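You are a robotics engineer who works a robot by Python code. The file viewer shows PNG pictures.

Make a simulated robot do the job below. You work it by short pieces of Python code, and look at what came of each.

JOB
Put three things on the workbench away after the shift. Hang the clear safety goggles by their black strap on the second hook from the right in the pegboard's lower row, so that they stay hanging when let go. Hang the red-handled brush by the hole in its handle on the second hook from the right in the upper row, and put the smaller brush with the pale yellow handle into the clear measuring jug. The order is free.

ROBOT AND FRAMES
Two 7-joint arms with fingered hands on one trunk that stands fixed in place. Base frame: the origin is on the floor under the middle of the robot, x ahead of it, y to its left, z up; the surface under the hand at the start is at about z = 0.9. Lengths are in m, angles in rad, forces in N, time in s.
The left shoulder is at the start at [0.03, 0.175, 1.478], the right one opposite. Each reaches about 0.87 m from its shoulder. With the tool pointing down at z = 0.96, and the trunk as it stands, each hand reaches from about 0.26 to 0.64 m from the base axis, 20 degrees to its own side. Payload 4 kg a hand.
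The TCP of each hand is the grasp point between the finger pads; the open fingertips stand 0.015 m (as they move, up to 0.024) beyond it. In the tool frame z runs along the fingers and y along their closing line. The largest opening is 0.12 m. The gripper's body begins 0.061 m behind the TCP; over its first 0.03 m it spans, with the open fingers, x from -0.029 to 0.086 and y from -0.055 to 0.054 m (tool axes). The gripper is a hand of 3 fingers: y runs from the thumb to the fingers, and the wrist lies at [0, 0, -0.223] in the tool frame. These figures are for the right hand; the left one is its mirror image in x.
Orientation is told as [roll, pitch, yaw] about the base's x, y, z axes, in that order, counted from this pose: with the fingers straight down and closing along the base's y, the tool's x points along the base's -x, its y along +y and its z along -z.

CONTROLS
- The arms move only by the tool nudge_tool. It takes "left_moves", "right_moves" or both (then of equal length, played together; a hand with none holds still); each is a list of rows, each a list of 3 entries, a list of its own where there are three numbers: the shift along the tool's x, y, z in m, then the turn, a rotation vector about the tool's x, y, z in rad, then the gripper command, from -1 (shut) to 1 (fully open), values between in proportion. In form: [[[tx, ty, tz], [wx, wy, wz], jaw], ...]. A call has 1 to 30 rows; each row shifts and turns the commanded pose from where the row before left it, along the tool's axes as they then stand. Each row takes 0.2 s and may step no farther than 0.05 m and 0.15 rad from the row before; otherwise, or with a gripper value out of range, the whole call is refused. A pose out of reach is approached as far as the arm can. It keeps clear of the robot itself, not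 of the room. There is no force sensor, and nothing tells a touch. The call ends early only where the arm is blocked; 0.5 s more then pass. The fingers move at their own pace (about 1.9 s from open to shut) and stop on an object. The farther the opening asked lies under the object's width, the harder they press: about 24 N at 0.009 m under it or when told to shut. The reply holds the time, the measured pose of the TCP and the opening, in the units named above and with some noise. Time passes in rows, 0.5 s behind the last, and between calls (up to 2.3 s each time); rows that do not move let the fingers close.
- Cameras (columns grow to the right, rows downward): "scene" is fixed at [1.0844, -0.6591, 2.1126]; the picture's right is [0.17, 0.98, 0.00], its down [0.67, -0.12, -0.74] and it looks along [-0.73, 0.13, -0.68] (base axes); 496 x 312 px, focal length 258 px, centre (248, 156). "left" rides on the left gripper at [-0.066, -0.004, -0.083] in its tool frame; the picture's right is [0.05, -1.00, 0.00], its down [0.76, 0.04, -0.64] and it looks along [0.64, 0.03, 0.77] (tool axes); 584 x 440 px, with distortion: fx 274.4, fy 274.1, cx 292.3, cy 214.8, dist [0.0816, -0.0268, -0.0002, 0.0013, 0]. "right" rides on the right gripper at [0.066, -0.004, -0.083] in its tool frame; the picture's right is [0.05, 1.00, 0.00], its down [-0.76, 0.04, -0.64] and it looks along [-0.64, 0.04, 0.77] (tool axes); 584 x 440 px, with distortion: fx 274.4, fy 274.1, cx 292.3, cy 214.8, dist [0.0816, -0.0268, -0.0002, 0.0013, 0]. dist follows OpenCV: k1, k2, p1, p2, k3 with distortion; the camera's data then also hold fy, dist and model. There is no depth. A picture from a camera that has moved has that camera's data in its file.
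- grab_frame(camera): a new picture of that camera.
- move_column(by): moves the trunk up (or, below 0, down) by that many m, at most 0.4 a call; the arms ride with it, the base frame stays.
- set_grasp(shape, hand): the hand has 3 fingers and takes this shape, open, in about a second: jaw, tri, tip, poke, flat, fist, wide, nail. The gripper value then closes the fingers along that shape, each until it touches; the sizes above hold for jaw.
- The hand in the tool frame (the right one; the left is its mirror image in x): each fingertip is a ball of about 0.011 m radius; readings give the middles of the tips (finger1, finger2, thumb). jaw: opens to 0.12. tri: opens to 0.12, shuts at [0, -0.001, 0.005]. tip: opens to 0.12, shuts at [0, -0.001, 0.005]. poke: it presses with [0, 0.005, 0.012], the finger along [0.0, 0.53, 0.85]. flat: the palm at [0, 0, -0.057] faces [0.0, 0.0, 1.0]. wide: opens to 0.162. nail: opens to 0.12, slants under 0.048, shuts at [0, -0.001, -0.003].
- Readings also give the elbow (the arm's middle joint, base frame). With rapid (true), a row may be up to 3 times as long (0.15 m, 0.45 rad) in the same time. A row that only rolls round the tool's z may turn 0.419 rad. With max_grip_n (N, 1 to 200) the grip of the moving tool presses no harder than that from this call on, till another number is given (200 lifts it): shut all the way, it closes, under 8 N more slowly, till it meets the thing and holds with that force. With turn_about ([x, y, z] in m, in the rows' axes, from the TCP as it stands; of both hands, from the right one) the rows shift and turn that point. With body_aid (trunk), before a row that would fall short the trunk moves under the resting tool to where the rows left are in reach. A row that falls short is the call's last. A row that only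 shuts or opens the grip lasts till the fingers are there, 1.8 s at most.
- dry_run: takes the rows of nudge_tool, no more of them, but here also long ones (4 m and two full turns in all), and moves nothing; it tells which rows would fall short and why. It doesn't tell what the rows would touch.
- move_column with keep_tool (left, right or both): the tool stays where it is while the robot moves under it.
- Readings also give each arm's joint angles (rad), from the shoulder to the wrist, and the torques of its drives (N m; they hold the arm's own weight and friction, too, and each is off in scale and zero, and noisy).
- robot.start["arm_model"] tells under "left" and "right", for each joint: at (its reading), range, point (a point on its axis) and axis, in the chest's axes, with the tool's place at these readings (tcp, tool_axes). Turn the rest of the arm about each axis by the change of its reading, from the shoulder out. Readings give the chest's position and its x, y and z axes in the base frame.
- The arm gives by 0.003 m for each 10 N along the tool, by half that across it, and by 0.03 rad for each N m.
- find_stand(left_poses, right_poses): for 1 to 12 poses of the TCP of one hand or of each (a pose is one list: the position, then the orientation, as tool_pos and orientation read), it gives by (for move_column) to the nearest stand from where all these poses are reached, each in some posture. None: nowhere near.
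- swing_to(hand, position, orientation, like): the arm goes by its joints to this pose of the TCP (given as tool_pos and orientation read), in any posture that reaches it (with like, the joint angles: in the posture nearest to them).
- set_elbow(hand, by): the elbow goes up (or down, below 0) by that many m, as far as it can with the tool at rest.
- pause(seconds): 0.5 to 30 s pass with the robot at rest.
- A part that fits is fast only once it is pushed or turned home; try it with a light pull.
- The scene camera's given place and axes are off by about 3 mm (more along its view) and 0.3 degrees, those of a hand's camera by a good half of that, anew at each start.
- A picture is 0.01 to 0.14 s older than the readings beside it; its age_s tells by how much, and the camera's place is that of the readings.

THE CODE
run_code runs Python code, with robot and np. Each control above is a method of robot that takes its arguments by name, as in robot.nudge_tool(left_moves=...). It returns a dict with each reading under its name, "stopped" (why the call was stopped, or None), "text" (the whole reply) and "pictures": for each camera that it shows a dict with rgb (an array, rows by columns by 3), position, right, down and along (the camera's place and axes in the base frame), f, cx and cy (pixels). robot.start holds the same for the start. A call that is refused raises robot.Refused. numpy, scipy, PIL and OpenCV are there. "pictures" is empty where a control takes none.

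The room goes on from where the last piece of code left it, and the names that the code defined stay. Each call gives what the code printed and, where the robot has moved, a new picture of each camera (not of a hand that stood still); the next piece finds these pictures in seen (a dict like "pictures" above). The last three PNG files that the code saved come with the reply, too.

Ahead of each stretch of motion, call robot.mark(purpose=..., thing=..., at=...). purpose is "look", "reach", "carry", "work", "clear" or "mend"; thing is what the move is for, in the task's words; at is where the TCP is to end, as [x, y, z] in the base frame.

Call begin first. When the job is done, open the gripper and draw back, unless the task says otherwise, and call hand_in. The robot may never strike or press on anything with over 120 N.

Request:
begin()

```text
The code runs in /workdir/runs/start0.
time_s: 0.0
left_tool_pos: [0.3072, -0.041, 1.732]
left_orientation: [0.0, 0.002, 0.001]
left_grip_width: 0.1199
left_shape: jaw
left_fingertips: [[-0.0151, 0.071, 0.0055], [0.0151, 0.0707, 0.0047], [-0.0005, -0.0723, 0.003]]
left_joint angles: [-1.276, 0.436, -0.597, 1.033, -0.028, 1.969, 2.258]
left_joint torques: [-2.75, -6.88, 0.24, -4.87, 0.05, -0.19, -0.06]
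left_elbow: [0.0961, 0.1277, 1.8014]
right_tool_pos: [0.2404, -0.2933, 1.7313]
right_orientation: [0.0, -0.001, 0.0]
right_grip_width: 0.1201
right_shape: jaw
right_fingertips: [[0.0149, 0.0695, 0.0055], [-0.0152, 0.0696, 0.0043], [0.0003, -0.0721, 0.0025]]
right_joint angles: [0.853, -0.382, 0.613, 1.414, -0.131, 1.948, -1.888]
right_joint torques: [-1.23, -3.95, 0.39, -4.84, -0.03, 0.0, 0.0]
right_elbow: [-0.0139, -0.2026, 1.8079]
trunk travel left (down, up): [-0.54, 0.0]
chest position: [-0.0002, 0.0005, 1.4778]
chest axes: [[1.0, 0.0003, -0.0002], [-0.0003, 1.0, 0.0], [0.0002, 0.0, 1.0]]
at 0 s; pictures: scene, right, left
```

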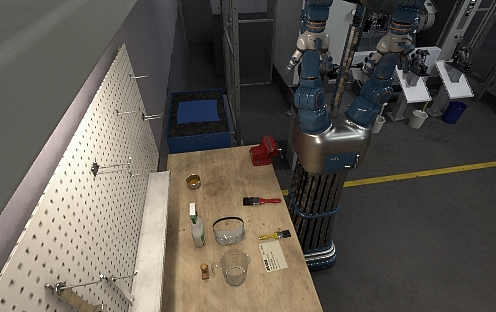

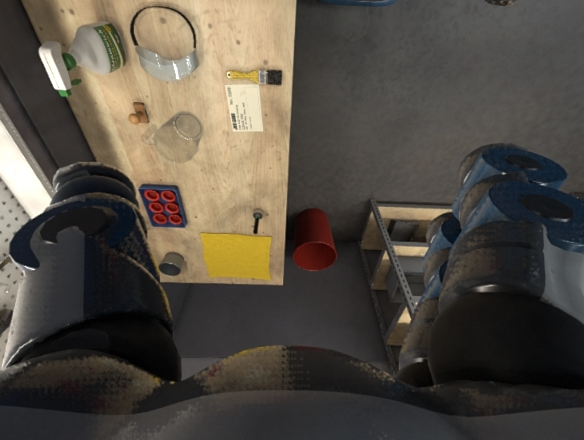

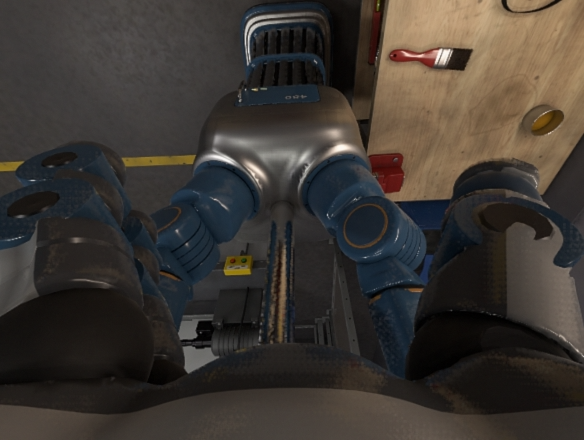

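```python
import numpy as np, cv2
from PIL import Image
print(robot.start.keys())
for k,v in robot.start.items():
    if k not in ('pictures','text'): print(k, v)
for c,p in robot.start['pictures'].items():
    print(c,{k:(v if k!='rgb' else v.shape) for k,v in p.items()})
def save(p,name,scale=3,box=None):
    a=p['rgb'] if isinstance(p,dict) else p
    im=Image.fromarray(a.astype(np.uint8))
    if box: im=im.crop(box)
    im=im.resize((int(im.width*scale),int(im.height*scale)),Image.LANCZOS); im.save(name)
S=robot.start['pictures']
save(S['scene'],'s.png',3.5)
save(S['right'],'r.png',2.5)
save(S['left'],'l.png',2.5)
print([m for m in dir(robot) if not m.startswith('_')])
```

```text
dict_keys(['stopped', 'text', 'time_s', 'left_tool_pos', 'left_orientation', 'left_grip_width', 'left_shape', 'left_fingertips', 'left_joint angles', 'left_joint torques', 'left_elbow', 'right_tool_pos', 'right_orientation', 'right_grip_width', 'right_shape', 'right_fingertips', 'right_joint angles', 'right_joint torques', 'right_elbow', 'trunk travel left (down, up)', 'chest position', 'chest axes', 'pictures', 'arm_model'])
stopped None
time_s 0.0
left_tool_pos [0.3072, -0.041, 1.732]
left_orientation [0.0, 0.002, 0.001]
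left_grip_width 0.1199
left_shape jaw
left_fingertips [[-0.0151, 0.071, 0.0055], [0.0151, 0.0707, 0.0047], [-0.0005, -0.0723, 0.003]]
left_joint angles [-1.276, 0.436, -0.597, 1.033, -0.028, 1.969, 2.258]
left_joint torques [-2.75, -6.88, 0.24, -4.87, 0.05, -0.19, -0.06]
left_elbow [0.0961, 0.1277, 1.8014]
right_tool_pos [0.2404, -0.2933, 1.7313]
right_orientation [0.0, -0.001, 0.0]
right_grip_width 0.1201
right_shape jaw
right_fingertips [[0.0149, 0.0695, 0.0055], [-0.0152, 0.0696, 0.0043], [0.0003, -0.0721, 0.0025]]
right_joint angles [0.853, -0.382, 0.613, 1.414, -0.131, 1.948, -1.888]
right_joint torques [-1.23, -3.95, 0.39, -4.84, -0.03, 0.0, 0.0]
right_elbow [-0.0139, -0.2026, 1.8079]
trunk travel left (down, up) [-0.54, 0.0]
chest position [-0.0002, 0.0005, 1.4778]
chest axes [[1.0, 0.0003, -0.0002], [-0.0003, 1.0, 0.0], [0.0002, 0.0, 1.0]]
arm_model {'left': {'at': [-1.27653, 0.43686, -0.5976, 1.03341, -0.0281, 1.96838, 2.25933], 'range': [[-2.25147, 2.25147], [-1.46608, 2.05949], [-2.56563, 2.56563], [0.03491, 2.56563], [-2.86234, 2.86234], [-2.00713, 2.00713], [-3.00197, 3.00197]], 'point': [[0.0298, 0.1202, -0.1501], [0.0297, 0.175, 0.0002], [0.042, 0.1681, 0.099], [0.0977, 0.1288, 0.3247], [0.1576, 0.0809, 0.396], [0.3063, -0.0414, 0.477], [0.3063, -0.0414, 0.407]], 'axis': [[-0.0002, 0.3429, 0.9394], [0.957, 0.2725, -0.0993], [-0.1226, 0.0696, -0.99], [0.6432, 0.7652, -0.0258], [-0.712, 0.5854, -0.3878], [0.6351, 0.7724, 0.0], [-0.0005, 0.0004, 1.0]], 'slides': [False, False, False, False, False, False, False], 'tcp': [0.3064, -0.0415, 0.2544], 'tool_axes': [[-1.0, -0.0004, -0.0005], [-0.0004, 1.0, -0.0004], [0.0005, -0.0004, -1.0]]}, 'right': {'at': [0.85277, -0.3817, 0.61331, 1.41354, -0.1309, 1.94831, -1.88932], 'range': [[-2.25147, 2.25147], [-1.46608, 2.05949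], [-2.56563, 2.56563], [0.03491, 2.56563], [-2.86234, 2.86234], [-2.00713, 2.00713], [-3.00197, 3.00197]], 'point': [[0.0298, -0.1201, -0.1501], [0.0297, -0.175, 0.0002], [0.0052, -0.1804, 0.0968], [-0.0183, -0.2035, 0.3303], [0.0545, -0.2324, 0.3997], [0.2389, -0.2931, 0.4768], [0.2389, -0.2931, 0.4068]], 'axis': [[0.0002, 0.3429, -0.9394], [0.7531, 0.618, 0.2257], [-0.2452, -0.0547, 0.9679], [0.2644, 0.9568, 0.1211], [0.8828, -0.2906, 0.369], [0.3128, 0.9498, -0.0002], [0.0002, -0.0003, -1.0]], 'slides': [False, False, False, False, False, False, False], 'tcp': [0.239, -0.2932, 0.2542], 'tool_axes': [[-1.0, -0.0003, -0.0002], [-0.0003, 1.0, -0.0003], [0.0002, -0.0003, -1.0]]}}
scene {'position': array([ 1.0844, -0.6591,  2.1126]), 'right': array([0.1726, 0.985 , 0.    ]), 'down': array([ 0.6661, -0.1167, -0.7367]), 'along': array([-0.7257,  0.1272, -0.6762]), 'f': 258.3, 'cx': 248.0, 'cy': 156.0, 'age_s': 0.118, 'rgb': (312, 496, 3)}
right {'position': array([ 0.1731, -0.2954,  1.8142]), 'right': array([-5.600e-02,  9.984e-01,  4.000e-04]), 'down': array([0.7645, 0.0425, 0.6433]), 'along': array([ 0.6422,  0.0363, -0.7657]), 'f': 274.4, 'cx': 292.3, 'cy': 214.8, 'fy': 274.1, 'dist': array([ 0.0816, -0.0268, -0.0002,  0.0013,  0.    ]), 'model': 'radial', 'age_s': 0.046, 'rgb': (440, 584, 3)}
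left {'position': array([ 0.3729, -0.0447,  1.8149]), 'right': array([-5.190e-02, -9.987e-01, -5.000e-04]), 'down': array([-0.7645,  0.0394,  0.6434]), 'along': array([-0.6425,  0.0339, -0.7656]), 'f': 274.4, 'cx': 292.3, 'cy': 214.8, 'fy': 274.1, 'dist': array([ 0.0816, -0.0268, -0.0002,  0.0013,  0.    ]), 'model': 'radial', 'age_s': 0.044, 'rgb': (440, 584, 3)}
['Refused', 'start']
at 0 s; pictures: s.png, r.png, l.png
```

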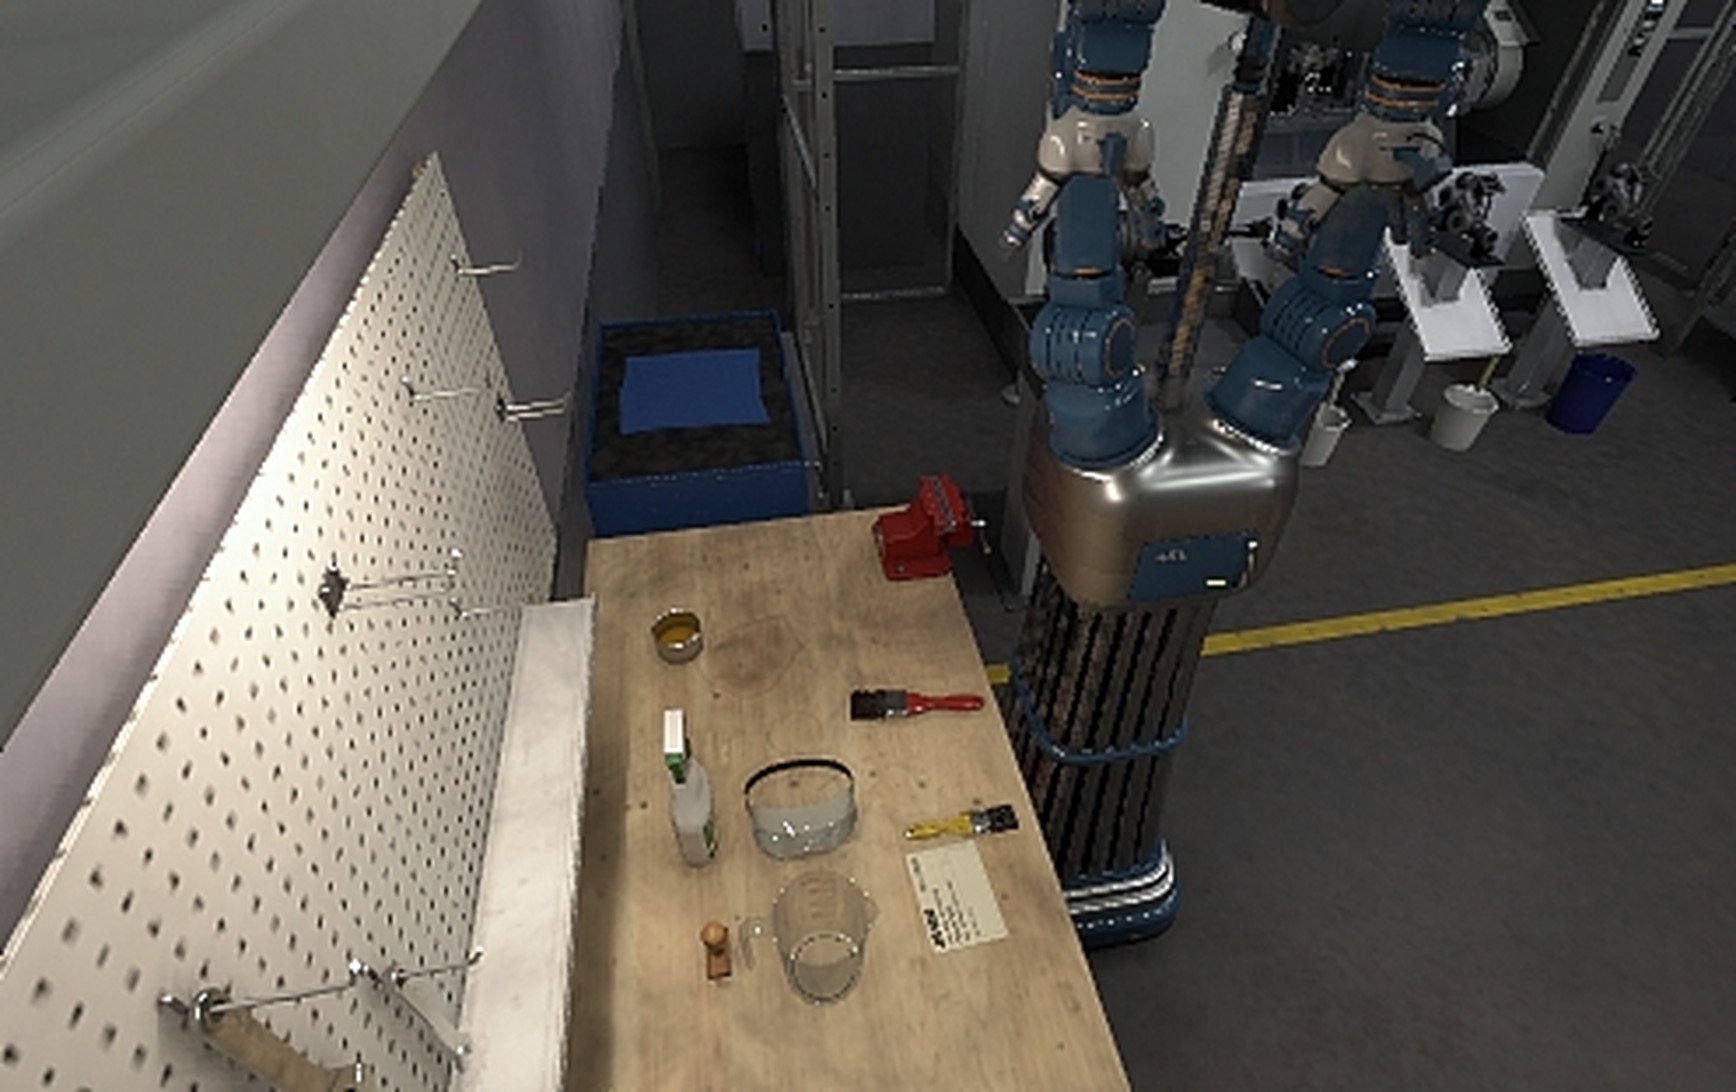

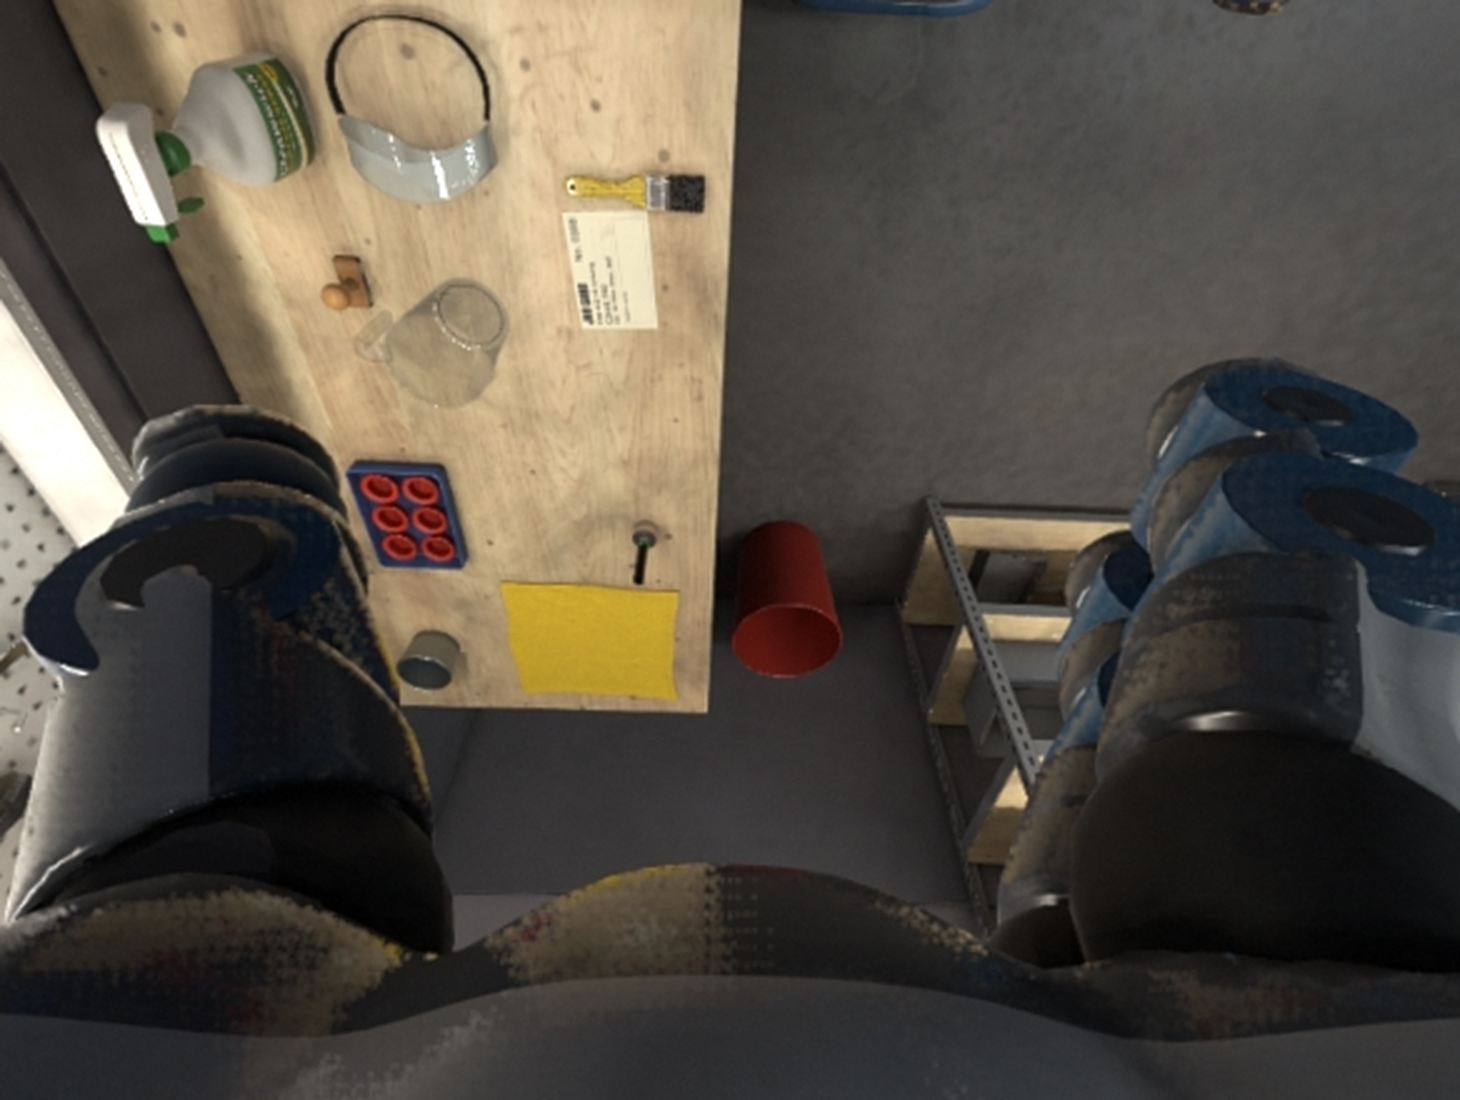

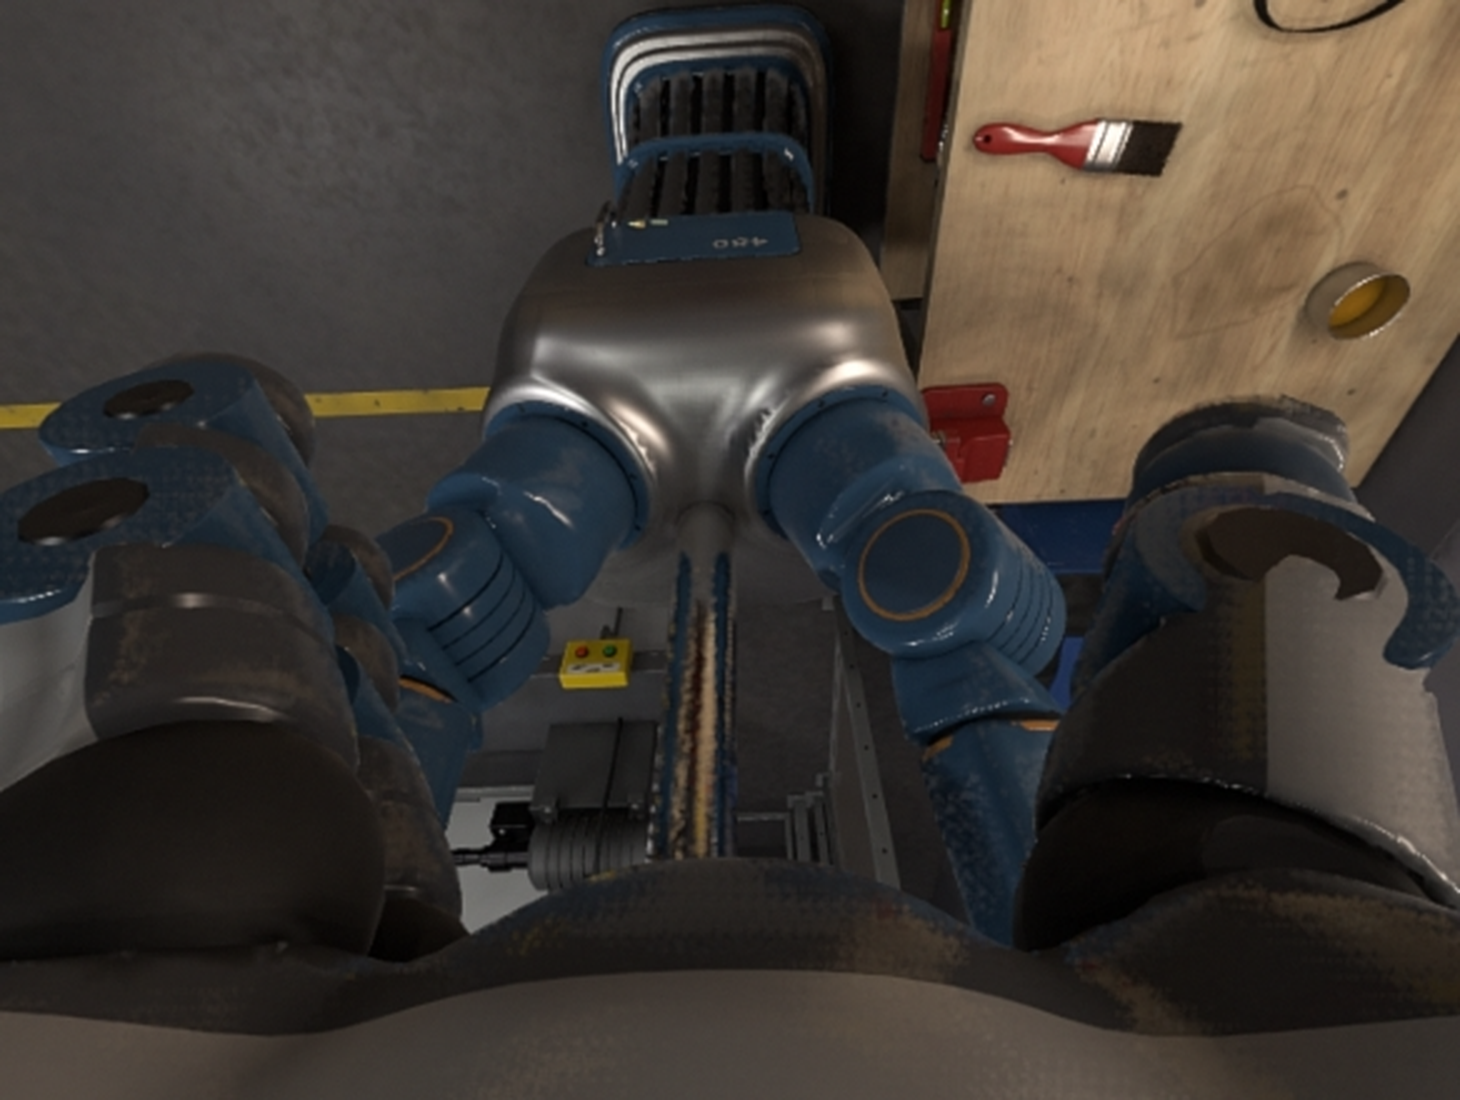

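```python
from scipy.spatial.transform import Rotation as Rot
from scipy.optimize import least_squares
def ray(p,u,v):
    if 'dist' in p and p['dist'] is not None:
        K=np.array([[p['f'],0,p['cx']],[0,p.get('fy',p['f']),p['cy']],[0,0,1]])
        x,y=cv2.undistortPointsIter(np.array([[[u,v]]],float),K,np.array(p['dist'],float),None,None,(3,50,1e-9))[0,0]
    else:
        x,y=(u-p['cx'])/p['f'],(v-p['cy'])/p['f']
    d=x*np.array(p['right'])+y*np.array(p['down'])+np.array(p['along'])
    return np.array(p['position'],float),d/np.linalg.norm(d)
def proj(p,X):
    X=np.atleast_2d(np.array(X,float))
    d=X-np.array(p['position'])
    c=np.stack([d@np.array(p['right']),d@np.array(p['down']),d@np.array(p['along'])],1)
    x,y=c[:,0]/c[:,2],c[:,1]/c[:,2]
    if 'dist' in p and p['dist'] is not None:
        k1,k2,p1,p2,k3=p['dist']; r2=x*x+y*y; f=1+k1*r2+k2*r2**2+k3*r2**3
        x,y=x*f+2*p1*x*y+p2*(r2+2*x*x), y*f+p1*(r2+2*y*y)+2*p2*x*y
    o=np.stack([p['f']*x+p['cx'],p.get('fy',p['f'])*y+p['cy']],1)
    return o[0] if len(o)==1 else o
def onplane(p,u,v,val,ax=2):
    o,d=ray(p,u,v); return o+d*(val-o[ax])/d[ax]
def tri(obs):
    A=np.zeros((3,3));b=np.zeros(3)
    for p,u,v in obs:
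        o,d=ray(p,u,v);M=np.eye(3)-np.outer(d,d);A+=M;b+=M@o
    X=np.linalg.solve(A,b)
    return X,[np.round(proj(p,X)-np.array([u,v]),2) for p,u,v in obs]
def avg(cam,n=8):
    ps=[robot.grab_frame(camera=cam)['pictures'][cam] for i in range(n)]
    p=dict(ps[-1]); p['rgb']=np.mean([q['rgb'].astype(float) for q in ps],0)
    for k in ('position','right','down','along'): p[k]=np.mean([q[k] for q in ps],0)
    return p
from PIL import ImageDraw
def zoom(p,name,box,scale=8,gamma=1.0,pts=None,grid=10):
    a=p['rgb'] if isinstance(p,dict) else p
    a=(255*(np.clip(a,0,255)/255.)**gamma).astype(np.uint8)
    x0,y0,x1,y1=box
    im=Image.fromarray(a).crop(box).resize((int((x1-x0)*scale),int((y1-y0)*scale)),Image.BICUBIC)
    dr=ImageDraw.Draw(im)
    if grid:
        for x in range((x0//grid+1)*grid,x1,grid):
            X=(x-x0+.5)*scale; dr.line([X,0,X,8],fill=(0,255,255)); dr.text((X+2,8),str(x),fill=(0,255,255))
        for y in range((y0//grid+1)*grid,y1,grid):
            Y=(y-y0+.5)*scale; dr.line([0,Y,8,Y],fill=(0,255,255)); dr.text((10,Y-5),str(y),fill=(0,255,255))
    if pts is not None:
        for u,v in np.atleast_2d(pts):
            X,Y=(u-x0+.5)*scale,(v-y0+.5)*scale; dr.ellipse([X-2,Y-2,X+2,Y+2],fill=(0,255,0))
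    if name: im.save(name)
    return im
np.set_printoptions(precision=4,suppress=True,linewidth=160)
s0=avg('scene',12); r0=avg('right',6); l0=avg('left',6)
zoom(s0,'a.png',(0,30,180,200),8)
zoom(s0,'b.png',(0,170,180,312),8)
zoom(s0,'c.png',(160,140,310,300),8)
```

```text
at 0 s; pictures: a.png, b.png, c.png
```

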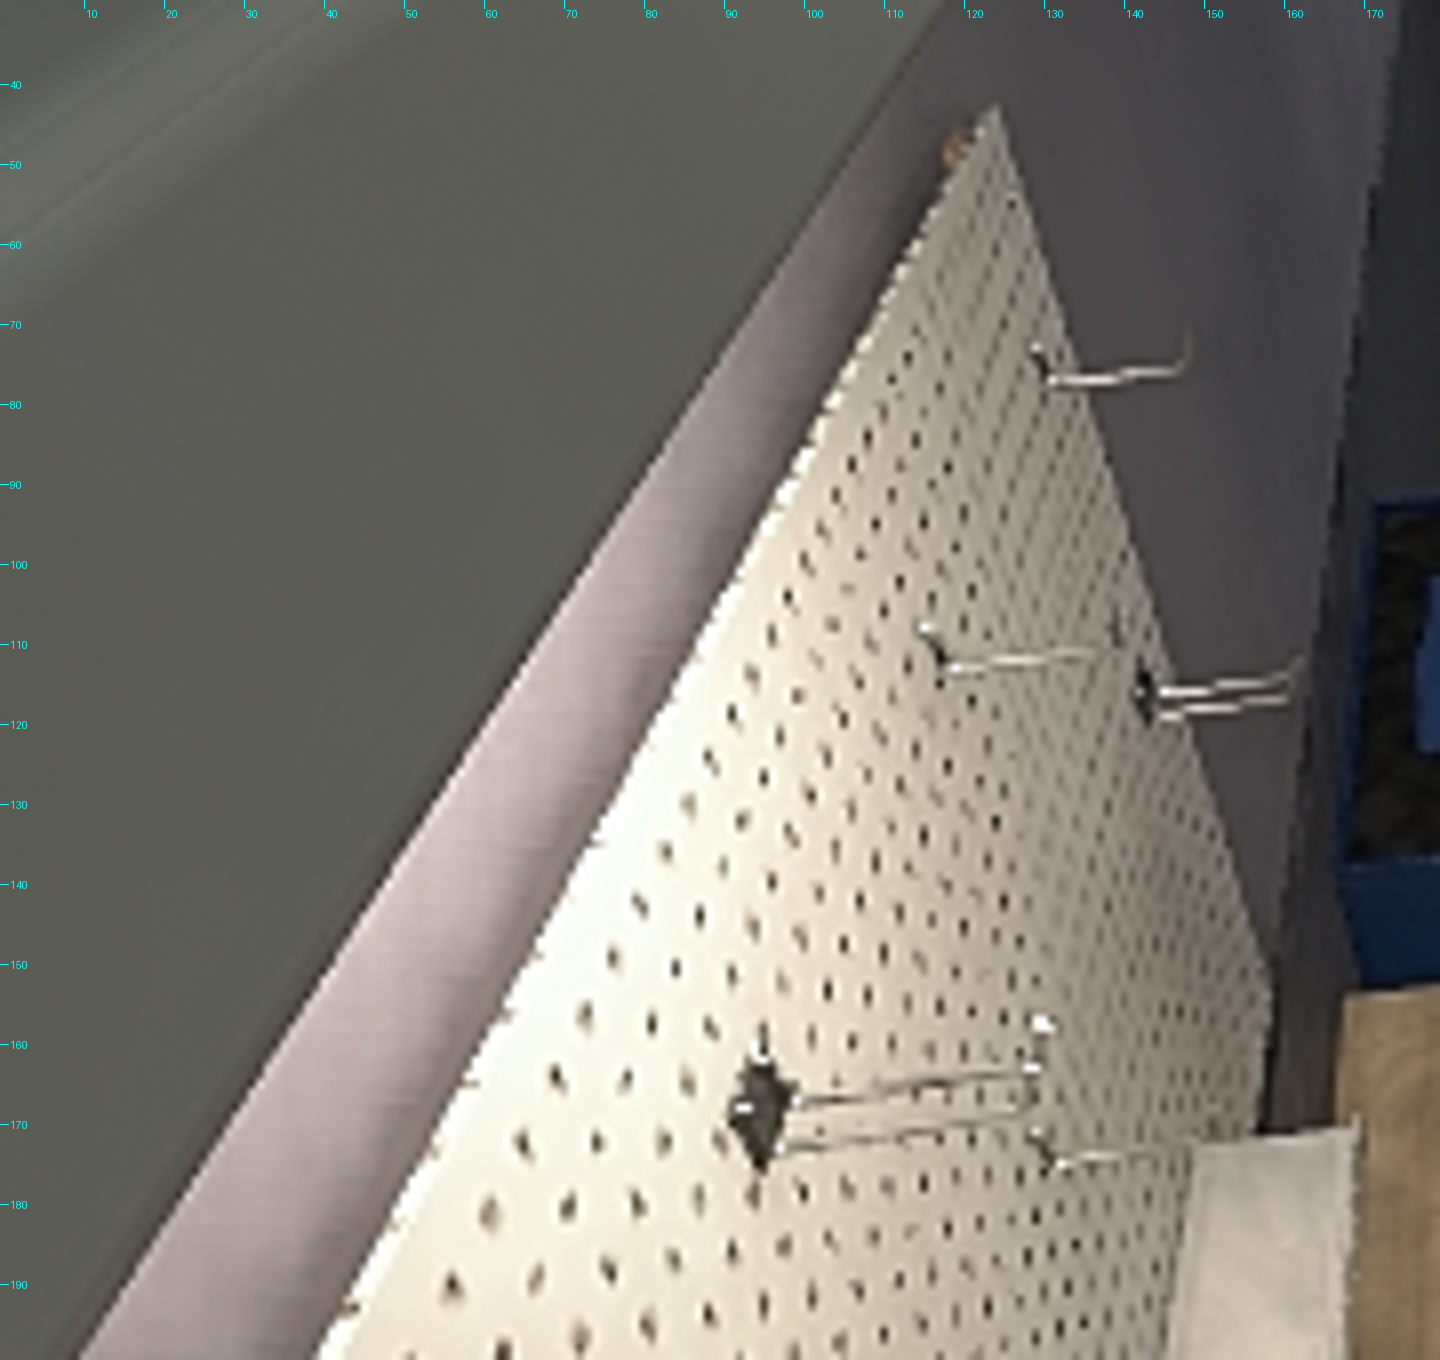

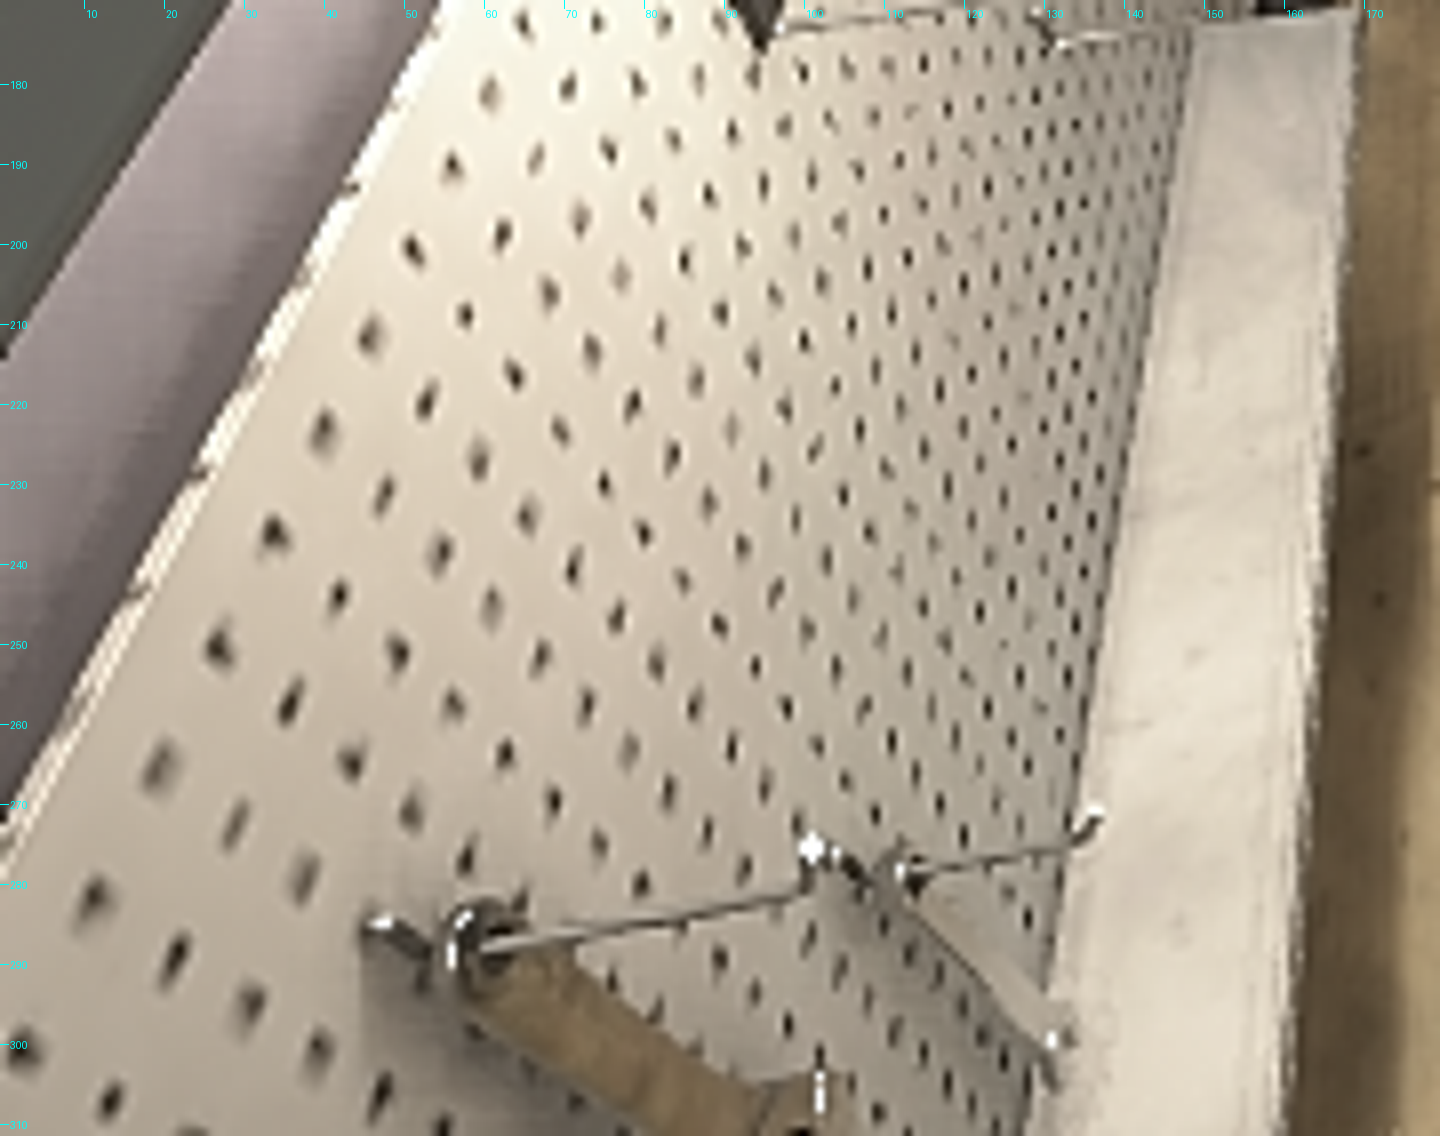

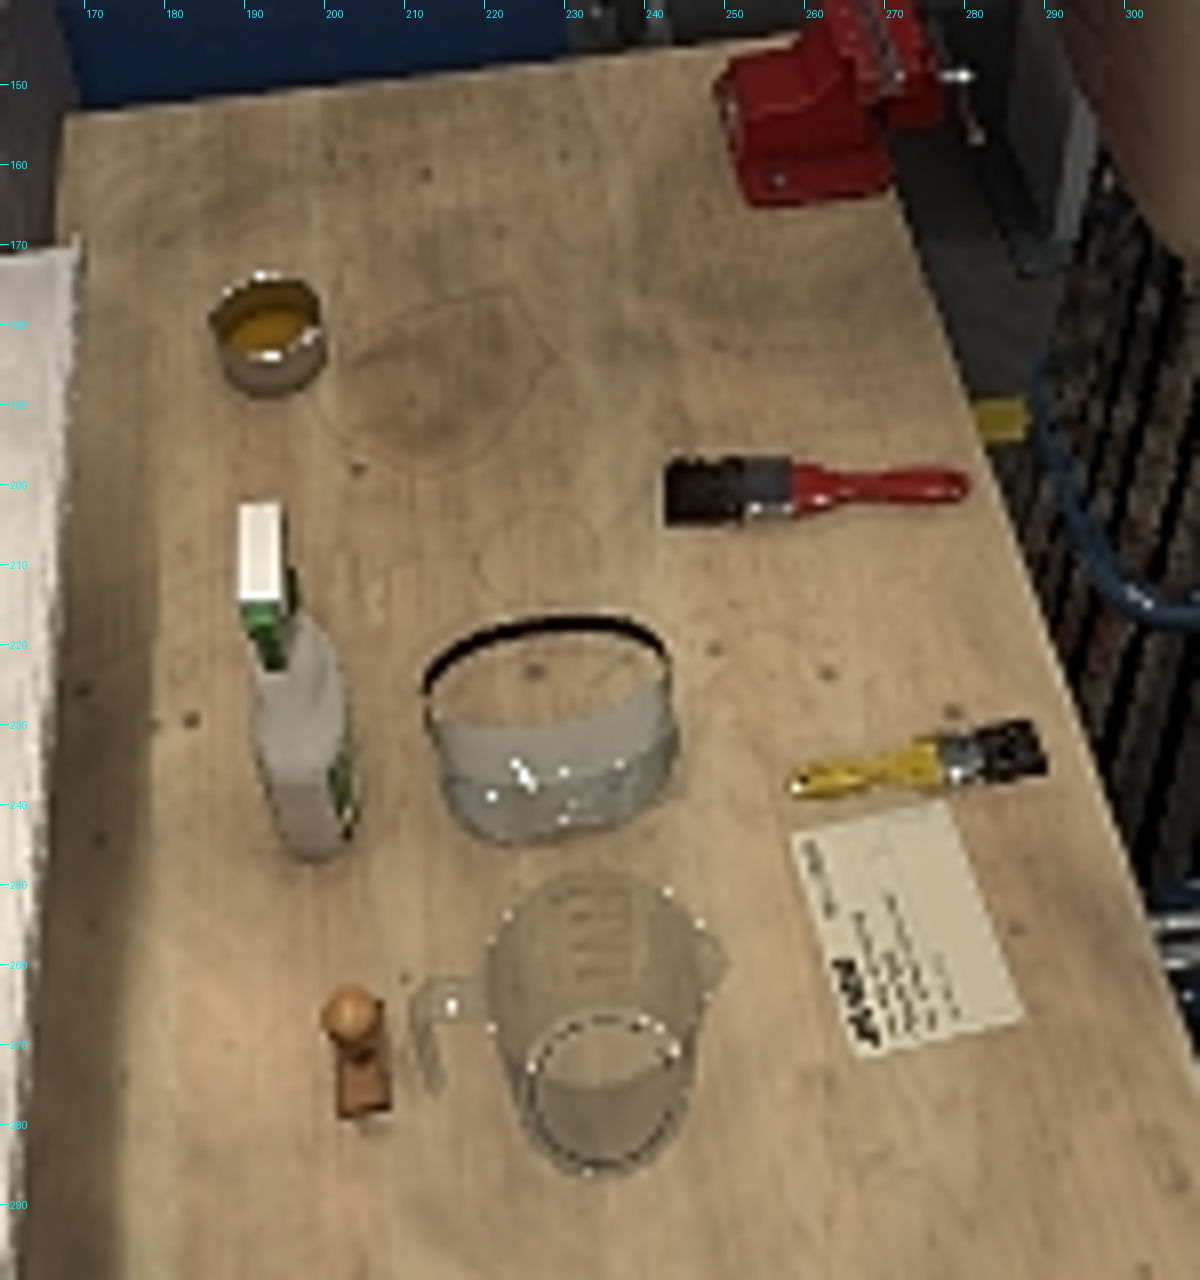

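```python
zoom(r0,'a.png',(110,0,300,180),7)
zoom(l0,'b.png',(370,0,584,150),7)
zoom(r0,'c.png',(0,60,110,380),4,gamma=0.7)
```

```text
at 0 s; pictures: a.png, b.png, c.png
```

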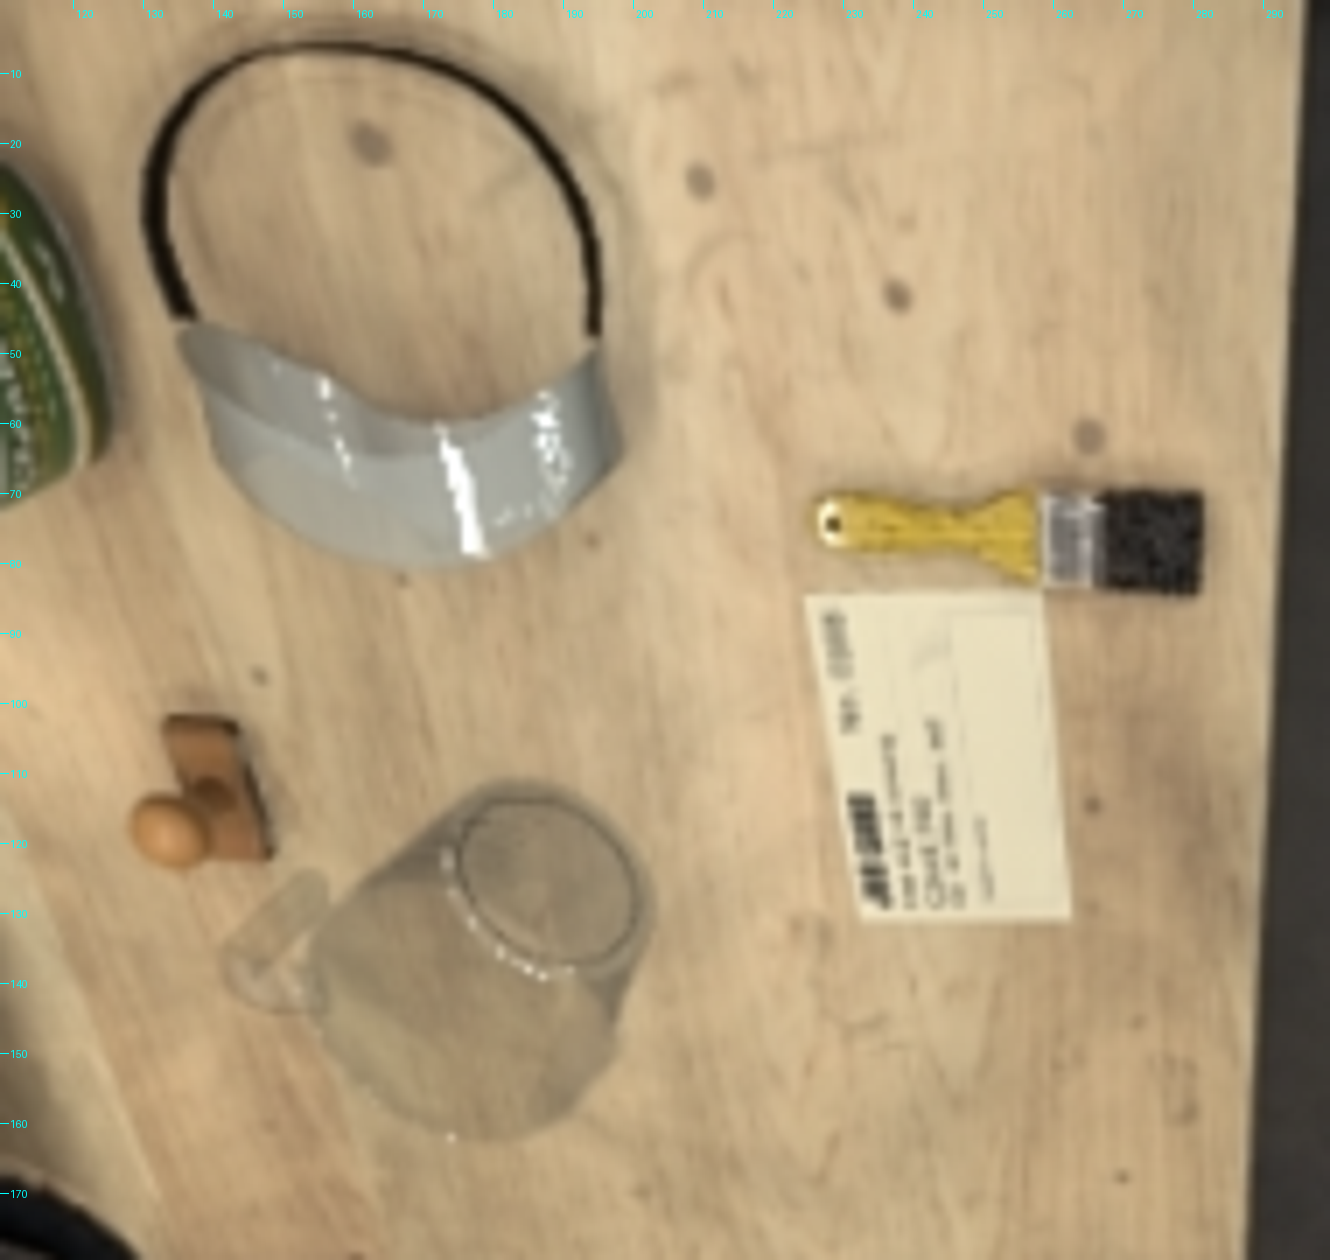

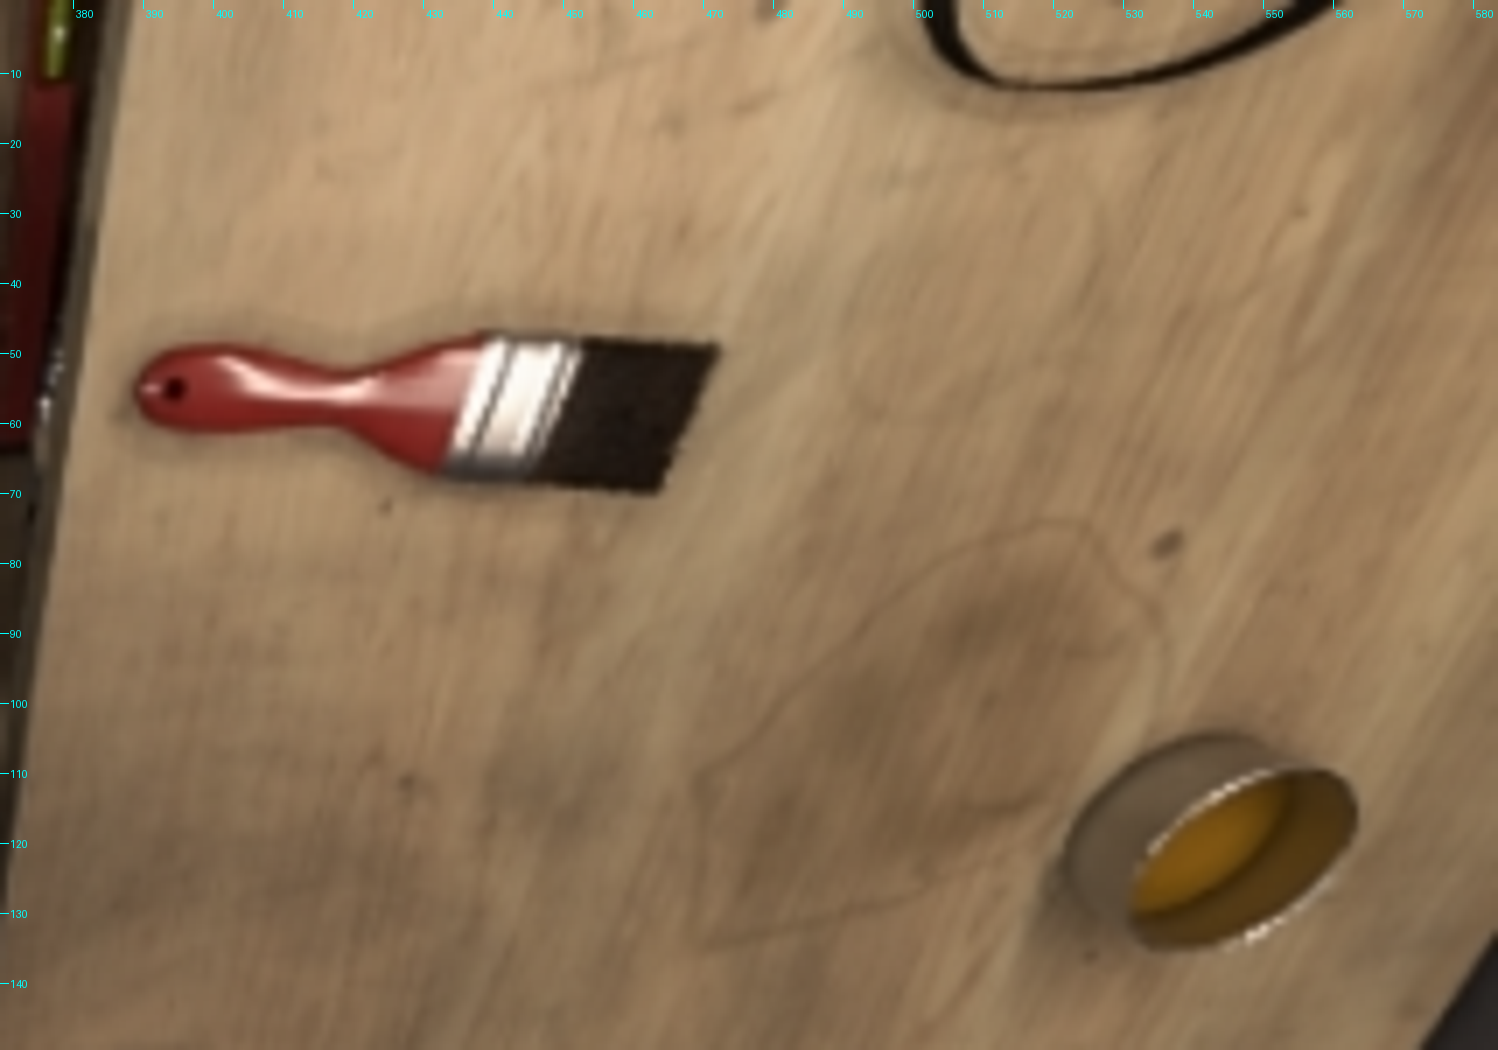

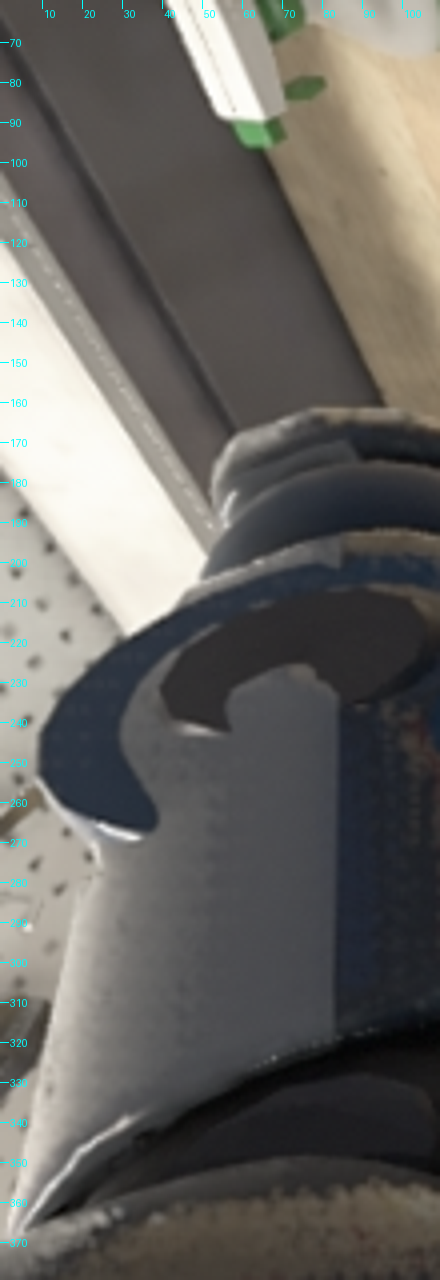

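```python
def Z(box,sc): return lambda X,Y:(X/sc+box[0],Y/sc+box[1])
sc=Z((160,140),8); ra=Z((110,0),7); lb=Z((370,0),7)
pairs={
'card1':[(s0,*sc(791,833)),(r0,*ra(805,596))],
'card2':[(s0,*sc(945,800)),(r0,*ra(1042,590))],
'card3':[(s0,*sc(1025,1020)),(r0,*ra(1072,918))],
'card4':[(s0,*sc(860,1059)),(r0,*ra(862,922))],
'knot1':[(s0,*sc(535,671)),(r0,*ra(370,144))],
'knot2':[(s0,*sc(827,673)),(r0,*ra(897,296))],
'knot3':[(s0,*sc(953,711)),(r0,*ra(1088,436))],
'knot4':[(s0,*sc(358,469)),(l0,*lb(1166,544))],
'yhole':[(s0,*sc(802,785)),(r0,*ra(833,524))],
'ybr1':[(s0,*sc(1033,720)),(r0,*ra(1203,490))],
'ybr2':[(s0,*sc(1049,772)),(r0,*ra(1200,595))],
'rtip':[(s0,*sc(970,486)),(l0,*lb(134,390))],
'rbr1':[(s0,*sc(665,520)),(l0,*lb(720,345))],
'rbr2':[(s0,*sc(665,460)),(l0,*lb(660,490))],
'jugbase':[(s0,*sc(605,1092)),(r0,*ra(548,880))],
'jugtop':[(s0,*sc(598,978)),(r0,*ra(465,1005))],
'stamp':[(s0,*sc(353,1013)),(r0,*ra(169,831))],
'strapL':[(s0,*sc(428,692)),(r0,*ra(183,318))],
'strapR':[(s0,*sc(668,680)),(r0,*ra(594,335))],
}
for k,o in pairs.items(): print(k,*tri(o))
```

```text
card1 [ 0.4355 -0.4896  0.8878] [array([-0.13, -0.06]), array([0.25, 0.1 ])]
card2 [ 0.4275 -0.3854  0.8826] [array([-0.07, -0.04]), array([0.15, 0.05])]
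card3 [ 0.5763 -0.3749  0.8844] [array([ 0.06, -0.01]), array([-0.06, -0.05])]
card4 [ 0.5833 -0.4784  0.8884] [array([-0.03, -0.03]), array([0.07, 0.01])]
knot1 [ 0.2874 -0.6377  0.8864] [array([-0.21, -0.11]), array([0.56, 0.28])]
knot2 [ 0.3221 -0.4407  0.8836] [array([-0.1 , -0.05]), array([0.23, 0.1 ])]
knot3 [ 0.3662 -0.3639  0.8848] [array([-0.1 , -0.04]), array([0.2 , 0.08])]
knot4 [ 0.099  -0.7479  0.8987] [array([-0.38, -0.57]), array([-0.74, -1.14])]
yhole [ 0.4051 -0.475   0.8894] [array([ 0.08, -0.  ]), array([-0.1 , -0.07])]
ybr1 [ 0.3832 -0.314   0.887 ] [array([-0.2 , -0.05]), array([0.35, 0.15])]
ybr2 [ 0.4235 -0.3147  0.8894] [array([-0.07, -0.03]), array([0.12, 0.03])]
rtip [ 0.19   -0.3087  0.8973] [array([-0.73, -0.66]), array([-1.21, -1.64])]
rbr1 [ 0.1889 -0.5334  0.9059] [array([-0.49, -0.57]), array([-0.86, -1.29])]
rbr2 [ 0.14   -0.5256  0.9121] [array([-0.49, -0.6 ]), array([-0.88, -1.32])]
jugbase [ 0.5743 -0.6291  0.8845] [array([-0.18, -0.08]), array([0.3, 0.1])]
jugtop [ 0.5725 -0.6268  1.0237] [array([0.11, 0.02]), array([-0.15, -0.06])]
stamp [ 0.5346 -0.7651  0.9528] [array([-0.14, -0.09]), array([0.31, 0.09])]
strapL [ 0.3362 -0.7031  0.9504] [array([0.83, 0.35]), array([-1.99, -0.93])]
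strapR [ 0.3361 -0.5526  0.9272] [array([-0.12, -0.06]), array([0.29, 0.13])]
at 0 s; pictures: none, as the robot has not moved
```

```python
def rect(p,org,ex,ey,w,h,res=0.001,off=0.5):
    org,ex,ey=map(lambda a:np.array(a,float),(org,ex,ey))
    nx,ny=int(w/res),int(h/res)
    I,J=np.meshgrid(np.arange(nx),np.arange(ny))
    X=org+(I.ravel()[:,None]+.5)*res*ex+(J.ravel()[:,None]+.5)*res*ey
    uv=proj(p,X)-off
    d=(X-p['position']); bad=(d@p['along'])/np.linalg.norm(d,axis=1)<0.5
    uv[bad]=-100
    return cv2.remap(np.clip(p['rgb'],0,255).astype(np.uint8),uv[:,0].reshape(ny,nx).astype(np.float32),uv[:,1].reshape(ny,nx).astype(np.float32),cv2.INTER_CUBIC)
def rectboard(p,name,y,x0=1.0,x1=-0.3,z0=1.9,z1=1.0,res=0.001):
    a=rect(p,[x0,y,z0],[-1,0,0],[0,0,-1],x0-x1,z0-z1,res)
    im=Image.fromarray(a);dr=ImageDraw.Draw(im)
    st=0.1 if x0-x1>0.5 else 0.02
    for x in np.arange(np.ceil(x1/st)*st,x0,st): dr.line([(x0-x)/res,0,(x0-x)/res,12],fill=(0,255,255));dr.text(((x0-x)/res+2,12),'%.2f'%x,fill=(0,255,255))
    for z in np.arange(np.ceil(z1/st)*st,z0,st): dr.line([0,(z0-z)/res,12,(z0-z)/res],fill=(0,255,255));dr.text((14,(z0-z)/res),'%.2f'%z,fill=(0,255,255))
    im.save(name); return a
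def rectbench(p,name,z,x0,x1,y0,y1,res=0.001):
    # picture: right = +y, down = +x
    a=rect(p,[x0,y0,z],[0,1,0],[1,0,0],y1-y0,x1-x0,res)
    im=Image.fromarray(a);dr=ImageDraw.Draw(im)
    st=0.05 if x1-x0>0.35 else 0.01
    for y in np.arange(np.ceil(y0/st)*st,y1,st): dr.line([(y-y0)/res,0,(y-y0)/res,12],fill=(0,255,255));dr.text(((y-y0)/res+2,12),'%.2f'%y,fill=(0,255,255))
    for x in np.arange(np.ceil(x0/st)*st,x1,st): dr.line([0,(x-x0)/res,12,(x-x0)/res],fill=(0,255,255));dr.text((14,(x-x0)/res),'%.2f'%x,fill=(0,255,255))
    if name: im.save(name)
    return im
ab=rectboard(s0,'a.png',-0.95)
rectboard(r0,'b.png',-0.95,1.3,0,1.9,1.0)
rectbench(s0,'c.png',0.885,-0.3,0.8,-1.0,-0.2)
```

```text
at 0 s; pictures: a.png, b.png, c.png
```

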